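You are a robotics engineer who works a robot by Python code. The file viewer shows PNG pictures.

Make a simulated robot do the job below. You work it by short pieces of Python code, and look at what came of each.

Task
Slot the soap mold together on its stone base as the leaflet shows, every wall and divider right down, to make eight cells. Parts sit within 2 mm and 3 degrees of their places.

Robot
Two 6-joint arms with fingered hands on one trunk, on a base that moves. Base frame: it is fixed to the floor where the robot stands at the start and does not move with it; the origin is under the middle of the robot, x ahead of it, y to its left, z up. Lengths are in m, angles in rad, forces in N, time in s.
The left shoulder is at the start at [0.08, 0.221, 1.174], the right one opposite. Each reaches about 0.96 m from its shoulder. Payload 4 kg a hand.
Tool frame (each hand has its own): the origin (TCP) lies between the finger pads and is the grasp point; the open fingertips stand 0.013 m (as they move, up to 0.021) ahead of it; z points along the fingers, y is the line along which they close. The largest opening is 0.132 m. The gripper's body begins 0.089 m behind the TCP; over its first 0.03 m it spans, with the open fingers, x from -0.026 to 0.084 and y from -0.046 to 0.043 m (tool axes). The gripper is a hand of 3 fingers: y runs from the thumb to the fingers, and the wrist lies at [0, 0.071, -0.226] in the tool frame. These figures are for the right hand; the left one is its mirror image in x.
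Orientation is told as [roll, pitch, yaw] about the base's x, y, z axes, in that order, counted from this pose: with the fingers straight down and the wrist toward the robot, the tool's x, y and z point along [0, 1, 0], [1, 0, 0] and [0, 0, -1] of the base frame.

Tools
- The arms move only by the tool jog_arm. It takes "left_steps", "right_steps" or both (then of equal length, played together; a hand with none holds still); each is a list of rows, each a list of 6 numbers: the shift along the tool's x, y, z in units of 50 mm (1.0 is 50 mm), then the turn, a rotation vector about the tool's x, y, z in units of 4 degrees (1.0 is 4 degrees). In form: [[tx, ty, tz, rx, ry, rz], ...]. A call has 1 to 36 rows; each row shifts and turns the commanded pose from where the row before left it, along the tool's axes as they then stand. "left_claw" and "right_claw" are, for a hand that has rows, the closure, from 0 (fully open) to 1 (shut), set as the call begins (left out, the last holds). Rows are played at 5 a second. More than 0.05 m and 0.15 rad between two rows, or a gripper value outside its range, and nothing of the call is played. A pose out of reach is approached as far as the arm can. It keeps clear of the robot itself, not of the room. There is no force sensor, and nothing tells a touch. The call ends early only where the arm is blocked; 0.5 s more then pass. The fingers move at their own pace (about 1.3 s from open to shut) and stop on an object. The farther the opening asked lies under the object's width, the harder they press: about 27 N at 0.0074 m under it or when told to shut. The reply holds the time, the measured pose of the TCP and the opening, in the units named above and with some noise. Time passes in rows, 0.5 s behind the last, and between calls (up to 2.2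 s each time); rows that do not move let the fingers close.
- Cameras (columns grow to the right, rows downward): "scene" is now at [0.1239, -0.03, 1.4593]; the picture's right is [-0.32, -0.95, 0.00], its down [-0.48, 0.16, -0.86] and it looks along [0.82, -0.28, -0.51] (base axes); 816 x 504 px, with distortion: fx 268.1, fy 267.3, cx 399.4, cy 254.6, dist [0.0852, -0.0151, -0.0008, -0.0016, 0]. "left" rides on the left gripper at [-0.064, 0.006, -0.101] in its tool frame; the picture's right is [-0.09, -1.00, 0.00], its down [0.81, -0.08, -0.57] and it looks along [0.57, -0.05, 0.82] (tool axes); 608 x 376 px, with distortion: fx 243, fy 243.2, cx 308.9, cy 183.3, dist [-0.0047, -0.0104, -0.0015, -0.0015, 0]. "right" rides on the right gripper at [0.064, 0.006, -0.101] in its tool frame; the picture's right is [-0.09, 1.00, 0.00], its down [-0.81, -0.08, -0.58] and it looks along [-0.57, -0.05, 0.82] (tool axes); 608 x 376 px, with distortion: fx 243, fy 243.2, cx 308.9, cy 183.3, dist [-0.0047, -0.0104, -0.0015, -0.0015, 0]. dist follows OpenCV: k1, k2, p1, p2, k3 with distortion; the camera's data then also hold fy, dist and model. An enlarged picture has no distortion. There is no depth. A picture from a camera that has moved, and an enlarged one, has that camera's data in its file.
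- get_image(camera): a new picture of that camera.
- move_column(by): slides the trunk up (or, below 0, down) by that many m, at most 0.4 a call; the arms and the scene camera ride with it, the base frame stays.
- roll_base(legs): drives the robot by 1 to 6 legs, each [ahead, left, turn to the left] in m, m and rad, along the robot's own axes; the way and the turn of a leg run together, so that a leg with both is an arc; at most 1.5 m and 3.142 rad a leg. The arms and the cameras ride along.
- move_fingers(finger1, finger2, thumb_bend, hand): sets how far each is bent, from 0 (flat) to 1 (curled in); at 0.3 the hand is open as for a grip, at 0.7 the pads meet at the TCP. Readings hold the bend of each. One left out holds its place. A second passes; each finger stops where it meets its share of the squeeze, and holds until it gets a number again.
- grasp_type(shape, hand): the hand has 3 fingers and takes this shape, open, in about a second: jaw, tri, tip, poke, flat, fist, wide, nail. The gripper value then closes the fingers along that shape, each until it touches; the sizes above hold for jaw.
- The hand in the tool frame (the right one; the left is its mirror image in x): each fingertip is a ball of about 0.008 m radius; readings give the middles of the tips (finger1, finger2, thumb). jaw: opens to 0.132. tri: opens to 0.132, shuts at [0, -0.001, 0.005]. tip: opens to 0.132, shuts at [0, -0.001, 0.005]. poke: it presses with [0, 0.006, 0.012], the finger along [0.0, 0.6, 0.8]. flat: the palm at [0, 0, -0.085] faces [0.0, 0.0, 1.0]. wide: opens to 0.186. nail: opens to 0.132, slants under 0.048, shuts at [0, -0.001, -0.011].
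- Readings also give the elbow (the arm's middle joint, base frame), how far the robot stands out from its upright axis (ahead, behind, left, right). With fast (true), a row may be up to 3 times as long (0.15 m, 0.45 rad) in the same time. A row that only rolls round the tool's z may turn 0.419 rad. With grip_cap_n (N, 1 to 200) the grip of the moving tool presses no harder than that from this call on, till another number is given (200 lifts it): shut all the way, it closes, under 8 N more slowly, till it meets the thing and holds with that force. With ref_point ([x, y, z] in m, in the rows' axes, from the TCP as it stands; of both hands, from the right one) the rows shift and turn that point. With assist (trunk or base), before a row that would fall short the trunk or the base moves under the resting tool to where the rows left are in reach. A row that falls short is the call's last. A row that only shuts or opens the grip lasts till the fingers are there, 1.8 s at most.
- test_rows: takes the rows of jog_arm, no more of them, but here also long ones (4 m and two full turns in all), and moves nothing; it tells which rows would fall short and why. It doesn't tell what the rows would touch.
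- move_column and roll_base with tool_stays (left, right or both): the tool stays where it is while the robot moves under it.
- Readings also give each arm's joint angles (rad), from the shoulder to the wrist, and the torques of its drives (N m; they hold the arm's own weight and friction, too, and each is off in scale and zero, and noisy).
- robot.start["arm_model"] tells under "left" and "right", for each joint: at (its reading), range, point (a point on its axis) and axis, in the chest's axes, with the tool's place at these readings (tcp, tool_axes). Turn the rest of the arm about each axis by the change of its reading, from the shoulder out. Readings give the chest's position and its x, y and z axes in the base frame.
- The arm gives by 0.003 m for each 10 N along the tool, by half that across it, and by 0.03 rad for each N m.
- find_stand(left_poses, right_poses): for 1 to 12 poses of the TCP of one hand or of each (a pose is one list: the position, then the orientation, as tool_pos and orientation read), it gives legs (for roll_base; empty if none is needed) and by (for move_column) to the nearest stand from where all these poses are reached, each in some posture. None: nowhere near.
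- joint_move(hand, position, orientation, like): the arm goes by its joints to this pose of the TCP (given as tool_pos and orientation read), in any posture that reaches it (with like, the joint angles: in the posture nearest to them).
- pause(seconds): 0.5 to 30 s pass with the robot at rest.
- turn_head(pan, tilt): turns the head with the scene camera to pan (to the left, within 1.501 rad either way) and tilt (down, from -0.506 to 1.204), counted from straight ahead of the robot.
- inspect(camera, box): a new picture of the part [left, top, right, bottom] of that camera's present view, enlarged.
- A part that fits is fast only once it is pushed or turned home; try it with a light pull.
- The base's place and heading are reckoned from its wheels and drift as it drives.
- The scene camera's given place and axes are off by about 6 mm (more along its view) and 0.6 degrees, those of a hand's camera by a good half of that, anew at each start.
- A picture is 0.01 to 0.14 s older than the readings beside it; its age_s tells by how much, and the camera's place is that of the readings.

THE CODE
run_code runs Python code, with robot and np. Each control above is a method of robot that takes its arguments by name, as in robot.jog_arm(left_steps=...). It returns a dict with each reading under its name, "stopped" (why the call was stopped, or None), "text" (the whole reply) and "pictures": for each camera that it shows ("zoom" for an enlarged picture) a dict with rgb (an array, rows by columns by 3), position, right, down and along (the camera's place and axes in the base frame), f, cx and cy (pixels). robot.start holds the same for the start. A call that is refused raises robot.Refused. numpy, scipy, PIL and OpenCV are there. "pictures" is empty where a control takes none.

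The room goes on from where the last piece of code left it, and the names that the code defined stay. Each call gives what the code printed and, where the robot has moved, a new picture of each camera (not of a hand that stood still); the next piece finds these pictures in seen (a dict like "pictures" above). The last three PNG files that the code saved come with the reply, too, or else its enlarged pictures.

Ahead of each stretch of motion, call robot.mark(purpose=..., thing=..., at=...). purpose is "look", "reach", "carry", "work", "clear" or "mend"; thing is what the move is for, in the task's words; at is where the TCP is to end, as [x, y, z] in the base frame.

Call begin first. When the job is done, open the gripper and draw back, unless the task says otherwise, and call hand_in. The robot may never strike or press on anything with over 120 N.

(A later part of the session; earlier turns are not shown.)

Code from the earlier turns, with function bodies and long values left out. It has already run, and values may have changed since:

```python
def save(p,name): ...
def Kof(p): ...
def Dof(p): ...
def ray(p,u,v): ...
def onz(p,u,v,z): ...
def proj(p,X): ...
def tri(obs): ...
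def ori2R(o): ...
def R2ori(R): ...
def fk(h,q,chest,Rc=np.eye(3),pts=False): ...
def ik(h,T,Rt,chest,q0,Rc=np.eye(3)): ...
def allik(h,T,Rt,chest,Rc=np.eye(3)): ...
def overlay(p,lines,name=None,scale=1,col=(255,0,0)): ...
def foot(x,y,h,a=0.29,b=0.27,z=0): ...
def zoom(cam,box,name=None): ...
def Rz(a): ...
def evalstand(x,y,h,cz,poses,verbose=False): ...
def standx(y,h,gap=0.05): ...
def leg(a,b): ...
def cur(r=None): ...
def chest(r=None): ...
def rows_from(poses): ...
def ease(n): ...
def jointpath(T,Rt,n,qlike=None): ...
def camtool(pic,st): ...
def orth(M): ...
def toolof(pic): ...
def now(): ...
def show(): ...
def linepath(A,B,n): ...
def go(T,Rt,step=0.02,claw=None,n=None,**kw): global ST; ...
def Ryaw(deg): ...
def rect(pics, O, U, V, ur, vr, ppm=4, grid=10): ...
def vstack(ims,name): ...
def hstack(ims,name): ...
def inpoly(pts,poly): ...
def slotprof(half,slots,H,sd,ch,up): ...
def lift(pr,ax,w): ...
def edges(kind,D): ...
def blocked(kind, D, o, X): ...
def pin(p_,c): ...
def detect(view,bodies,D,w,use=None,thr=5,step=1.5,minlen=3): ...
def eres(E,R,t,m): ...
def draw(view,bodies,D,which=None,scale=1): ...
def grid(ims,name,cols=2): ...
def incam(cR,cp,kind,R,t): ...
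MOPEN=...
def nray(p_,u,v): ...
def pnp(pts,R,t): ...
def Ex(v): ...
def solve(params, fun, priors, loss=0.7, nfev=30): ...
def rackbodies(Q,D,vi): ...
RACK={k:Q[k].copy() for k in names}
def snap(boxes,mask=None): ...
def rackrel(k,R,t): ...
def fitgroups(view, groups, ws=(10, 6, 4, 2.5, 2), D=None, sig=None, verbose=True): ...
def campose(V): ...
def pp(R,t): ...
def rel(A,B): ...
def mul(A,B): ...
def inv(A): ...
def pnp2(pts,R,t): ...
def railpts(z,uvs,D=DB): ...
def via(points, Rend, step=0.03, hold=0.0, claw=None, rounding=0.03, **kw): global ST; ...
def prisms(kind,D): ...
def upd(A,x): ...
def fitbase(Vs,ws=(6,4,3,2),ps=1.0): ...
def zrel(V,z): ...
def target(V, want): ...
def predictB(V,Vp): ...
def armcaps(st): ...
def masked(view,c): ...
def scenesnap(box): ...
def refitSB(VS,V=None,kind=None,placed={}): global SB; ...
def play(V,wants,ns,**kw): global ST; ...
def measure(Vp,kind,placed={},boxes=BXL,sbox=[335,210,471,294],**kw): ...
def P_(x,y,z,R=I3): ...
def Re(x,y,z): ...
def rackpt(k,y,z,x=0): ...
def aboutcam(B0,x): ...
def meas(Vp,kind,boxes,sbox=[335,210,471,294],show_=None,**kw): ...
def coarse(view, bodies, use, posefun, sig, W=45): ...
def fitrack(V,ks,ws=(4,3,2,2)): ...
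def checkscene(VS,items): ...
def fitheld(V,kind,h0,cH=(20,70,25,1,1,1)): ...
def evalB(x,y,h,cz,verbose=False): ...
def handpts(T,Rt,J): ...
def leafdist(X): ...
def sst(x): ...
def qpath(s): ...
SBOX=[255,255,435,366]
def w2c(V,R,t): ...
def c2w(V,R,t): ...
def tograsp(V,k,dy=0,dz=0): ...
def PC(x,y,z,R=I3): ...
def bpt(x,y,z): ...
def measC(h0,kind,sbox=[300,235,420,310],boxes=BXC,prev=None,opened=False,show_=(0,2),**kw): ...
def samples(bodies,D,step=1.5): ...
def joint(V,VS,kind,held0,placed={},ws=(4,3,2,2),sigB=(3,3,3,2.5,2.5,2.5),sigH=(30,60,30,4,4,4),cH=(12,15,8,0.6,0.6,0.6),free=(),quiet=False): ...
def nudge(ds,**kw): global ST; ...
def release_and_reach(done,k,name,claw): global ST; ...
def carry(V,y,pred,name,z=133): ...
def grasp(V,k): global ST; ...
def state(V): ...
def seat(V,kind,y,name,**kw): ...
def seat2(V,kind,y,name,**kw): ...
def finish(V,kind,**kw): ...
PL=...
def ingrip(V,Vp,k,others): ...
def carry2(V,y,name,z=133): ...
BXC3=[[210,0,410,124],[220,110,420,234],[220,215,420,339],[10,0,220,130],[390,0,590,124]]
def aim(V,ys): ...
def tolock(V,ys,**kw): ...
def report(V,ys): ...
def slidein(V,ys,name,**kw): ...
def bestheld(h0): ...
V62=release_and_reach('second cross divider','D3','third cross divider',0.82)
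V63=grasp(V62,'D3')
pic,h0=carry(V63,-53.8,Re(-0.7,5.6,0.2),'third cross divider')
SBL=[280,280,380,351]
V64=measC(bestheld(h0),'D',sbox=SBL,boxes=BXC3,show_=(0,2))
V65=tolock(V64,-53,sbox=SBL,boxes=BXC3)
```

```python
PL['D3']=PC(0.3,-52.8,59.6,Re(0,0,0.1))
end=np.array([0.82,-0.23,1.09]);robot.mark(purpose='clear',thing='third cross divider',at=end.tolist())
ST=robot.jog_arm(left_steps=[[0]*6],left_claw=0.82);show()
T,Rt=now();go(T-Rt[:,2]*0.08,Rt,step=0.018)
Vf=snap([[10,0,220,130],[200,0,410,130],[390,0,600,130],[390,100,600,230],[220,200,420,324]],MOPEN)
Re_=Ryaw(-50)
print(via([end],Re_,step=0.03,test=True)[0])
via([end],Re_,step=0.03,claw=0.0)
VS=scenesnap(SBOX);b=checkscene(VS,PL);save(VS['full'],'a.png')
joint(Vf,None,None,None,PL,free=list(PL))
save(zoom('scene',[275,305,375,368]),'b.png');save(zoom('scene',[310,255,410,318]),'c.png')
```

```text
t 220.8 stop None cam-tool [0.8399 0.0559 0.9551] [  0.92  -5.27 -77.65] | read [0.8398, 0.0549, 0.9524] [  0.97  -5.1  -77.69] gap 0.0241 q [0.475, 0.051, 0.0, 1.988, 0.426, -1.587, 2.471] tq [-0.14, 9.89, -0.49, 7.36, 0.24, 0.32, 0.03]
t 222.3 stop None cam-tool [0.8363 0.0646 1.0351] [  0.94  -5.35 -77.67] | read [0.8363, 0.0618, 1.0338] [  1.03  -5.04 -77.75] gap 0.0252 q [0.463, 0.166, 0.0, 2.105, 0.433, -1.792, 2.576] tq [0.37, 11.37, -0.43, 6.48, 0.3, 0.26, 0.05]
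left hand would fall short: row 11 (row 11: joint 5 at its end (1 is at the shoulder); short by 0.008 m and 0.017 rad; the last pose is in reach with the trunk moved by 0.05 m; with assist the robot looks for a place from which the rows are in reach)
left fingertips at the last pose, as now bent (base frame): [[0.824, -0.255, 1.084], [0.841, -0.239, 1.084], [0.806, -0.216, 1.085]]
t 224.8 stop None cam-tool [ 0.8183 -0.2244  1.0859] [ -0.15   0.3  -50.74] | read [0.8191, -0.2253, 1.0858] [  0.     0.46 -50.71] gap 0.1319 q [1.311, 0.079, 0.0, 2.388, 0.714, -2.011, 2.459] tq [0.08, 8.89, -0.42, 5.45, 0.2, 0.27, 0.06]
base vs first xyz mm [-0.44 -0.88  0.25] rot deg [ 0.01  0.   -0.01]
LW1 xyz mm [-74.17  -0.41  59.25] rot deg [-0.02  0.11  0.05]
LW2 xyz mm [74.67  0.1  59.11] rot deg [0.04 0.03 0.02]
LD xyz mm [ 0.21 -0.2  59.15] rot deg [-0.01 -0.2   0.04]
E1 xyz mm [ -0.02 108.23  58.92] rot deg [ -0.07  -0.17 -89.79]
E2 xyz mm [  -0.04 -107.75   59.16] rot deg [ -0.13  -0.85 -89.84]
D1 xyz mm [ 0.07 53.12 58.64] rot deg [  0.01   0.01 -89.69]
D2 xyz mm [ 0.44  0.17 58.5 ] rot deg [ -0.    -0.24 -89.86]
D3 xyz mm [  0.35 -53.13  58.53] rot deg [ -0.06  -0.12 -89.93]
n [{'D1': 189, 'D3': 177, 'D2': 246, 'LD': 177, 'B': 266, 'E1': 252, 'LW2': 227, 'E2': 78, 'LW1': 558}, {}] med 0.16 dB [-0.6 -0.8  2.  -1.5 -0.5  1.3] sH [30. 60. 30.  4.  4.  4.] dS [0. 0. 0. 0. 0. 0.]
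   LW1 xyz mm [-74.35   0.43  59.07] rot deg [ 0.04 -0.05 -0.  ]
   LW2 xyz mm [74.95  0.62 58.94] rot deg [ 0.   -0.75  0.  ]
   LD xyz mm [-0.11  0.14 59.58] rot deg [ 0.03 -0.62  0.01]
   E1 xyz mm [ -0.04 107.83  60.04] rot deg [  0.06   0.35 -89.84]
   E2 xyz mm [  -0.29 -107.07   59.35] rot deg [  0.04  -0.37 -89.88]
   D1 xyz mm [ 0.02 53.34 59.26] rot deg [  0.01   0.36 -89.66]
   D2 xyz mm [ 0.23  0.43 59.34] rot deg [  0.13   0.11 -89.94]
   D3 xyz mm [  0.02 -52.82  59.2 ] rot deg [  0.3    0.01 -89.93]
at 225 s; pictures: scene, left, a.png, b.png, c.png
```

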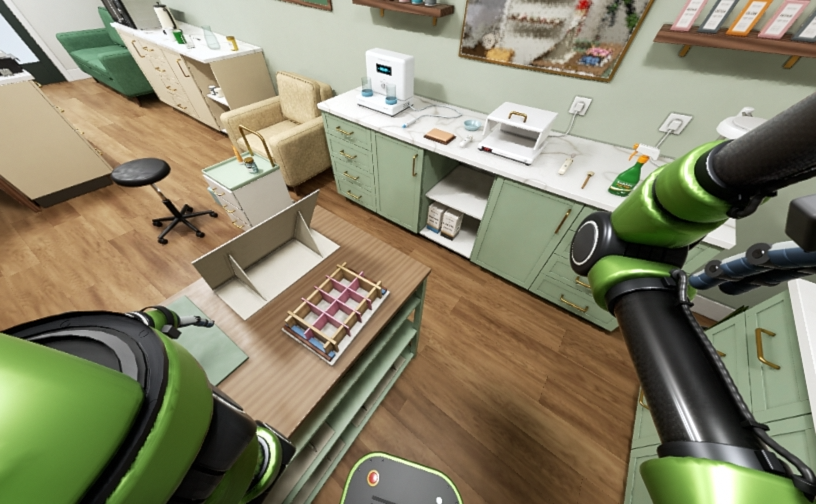

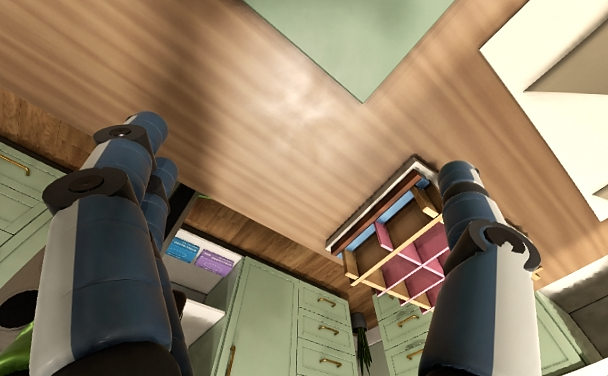

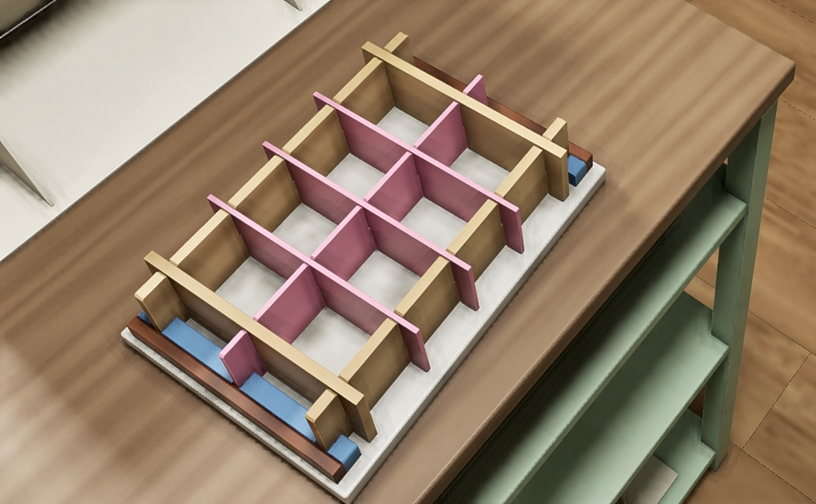

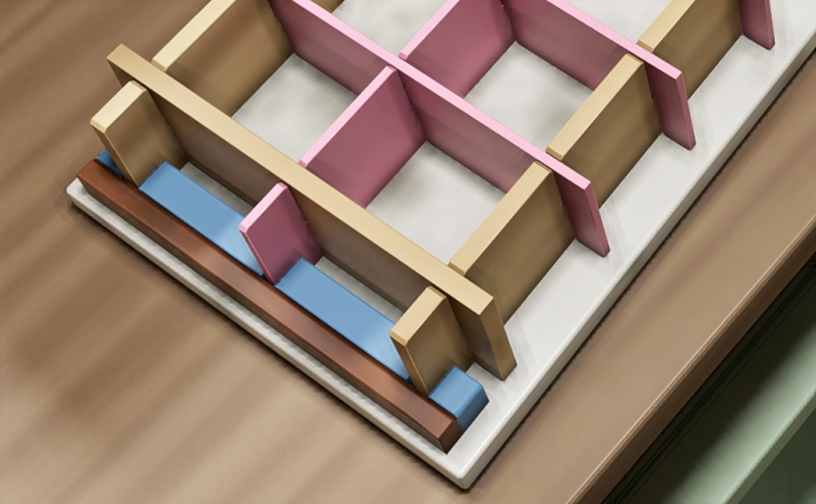

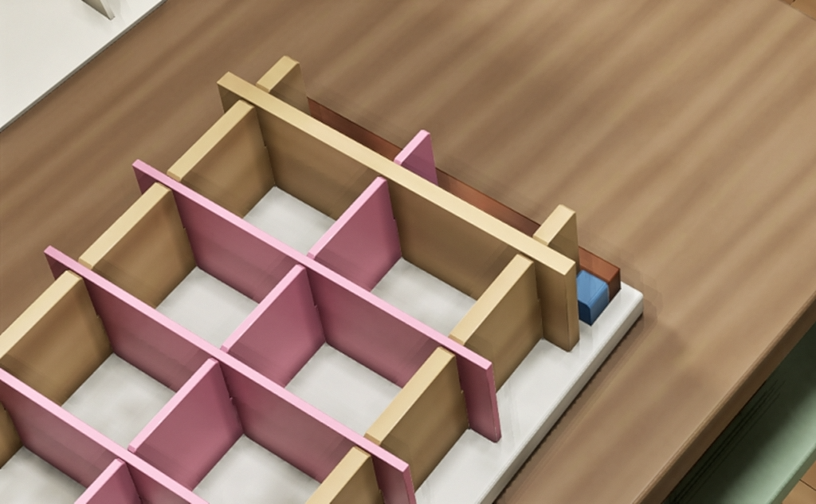

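Request:
hand_in()

```text
Handed in.
```

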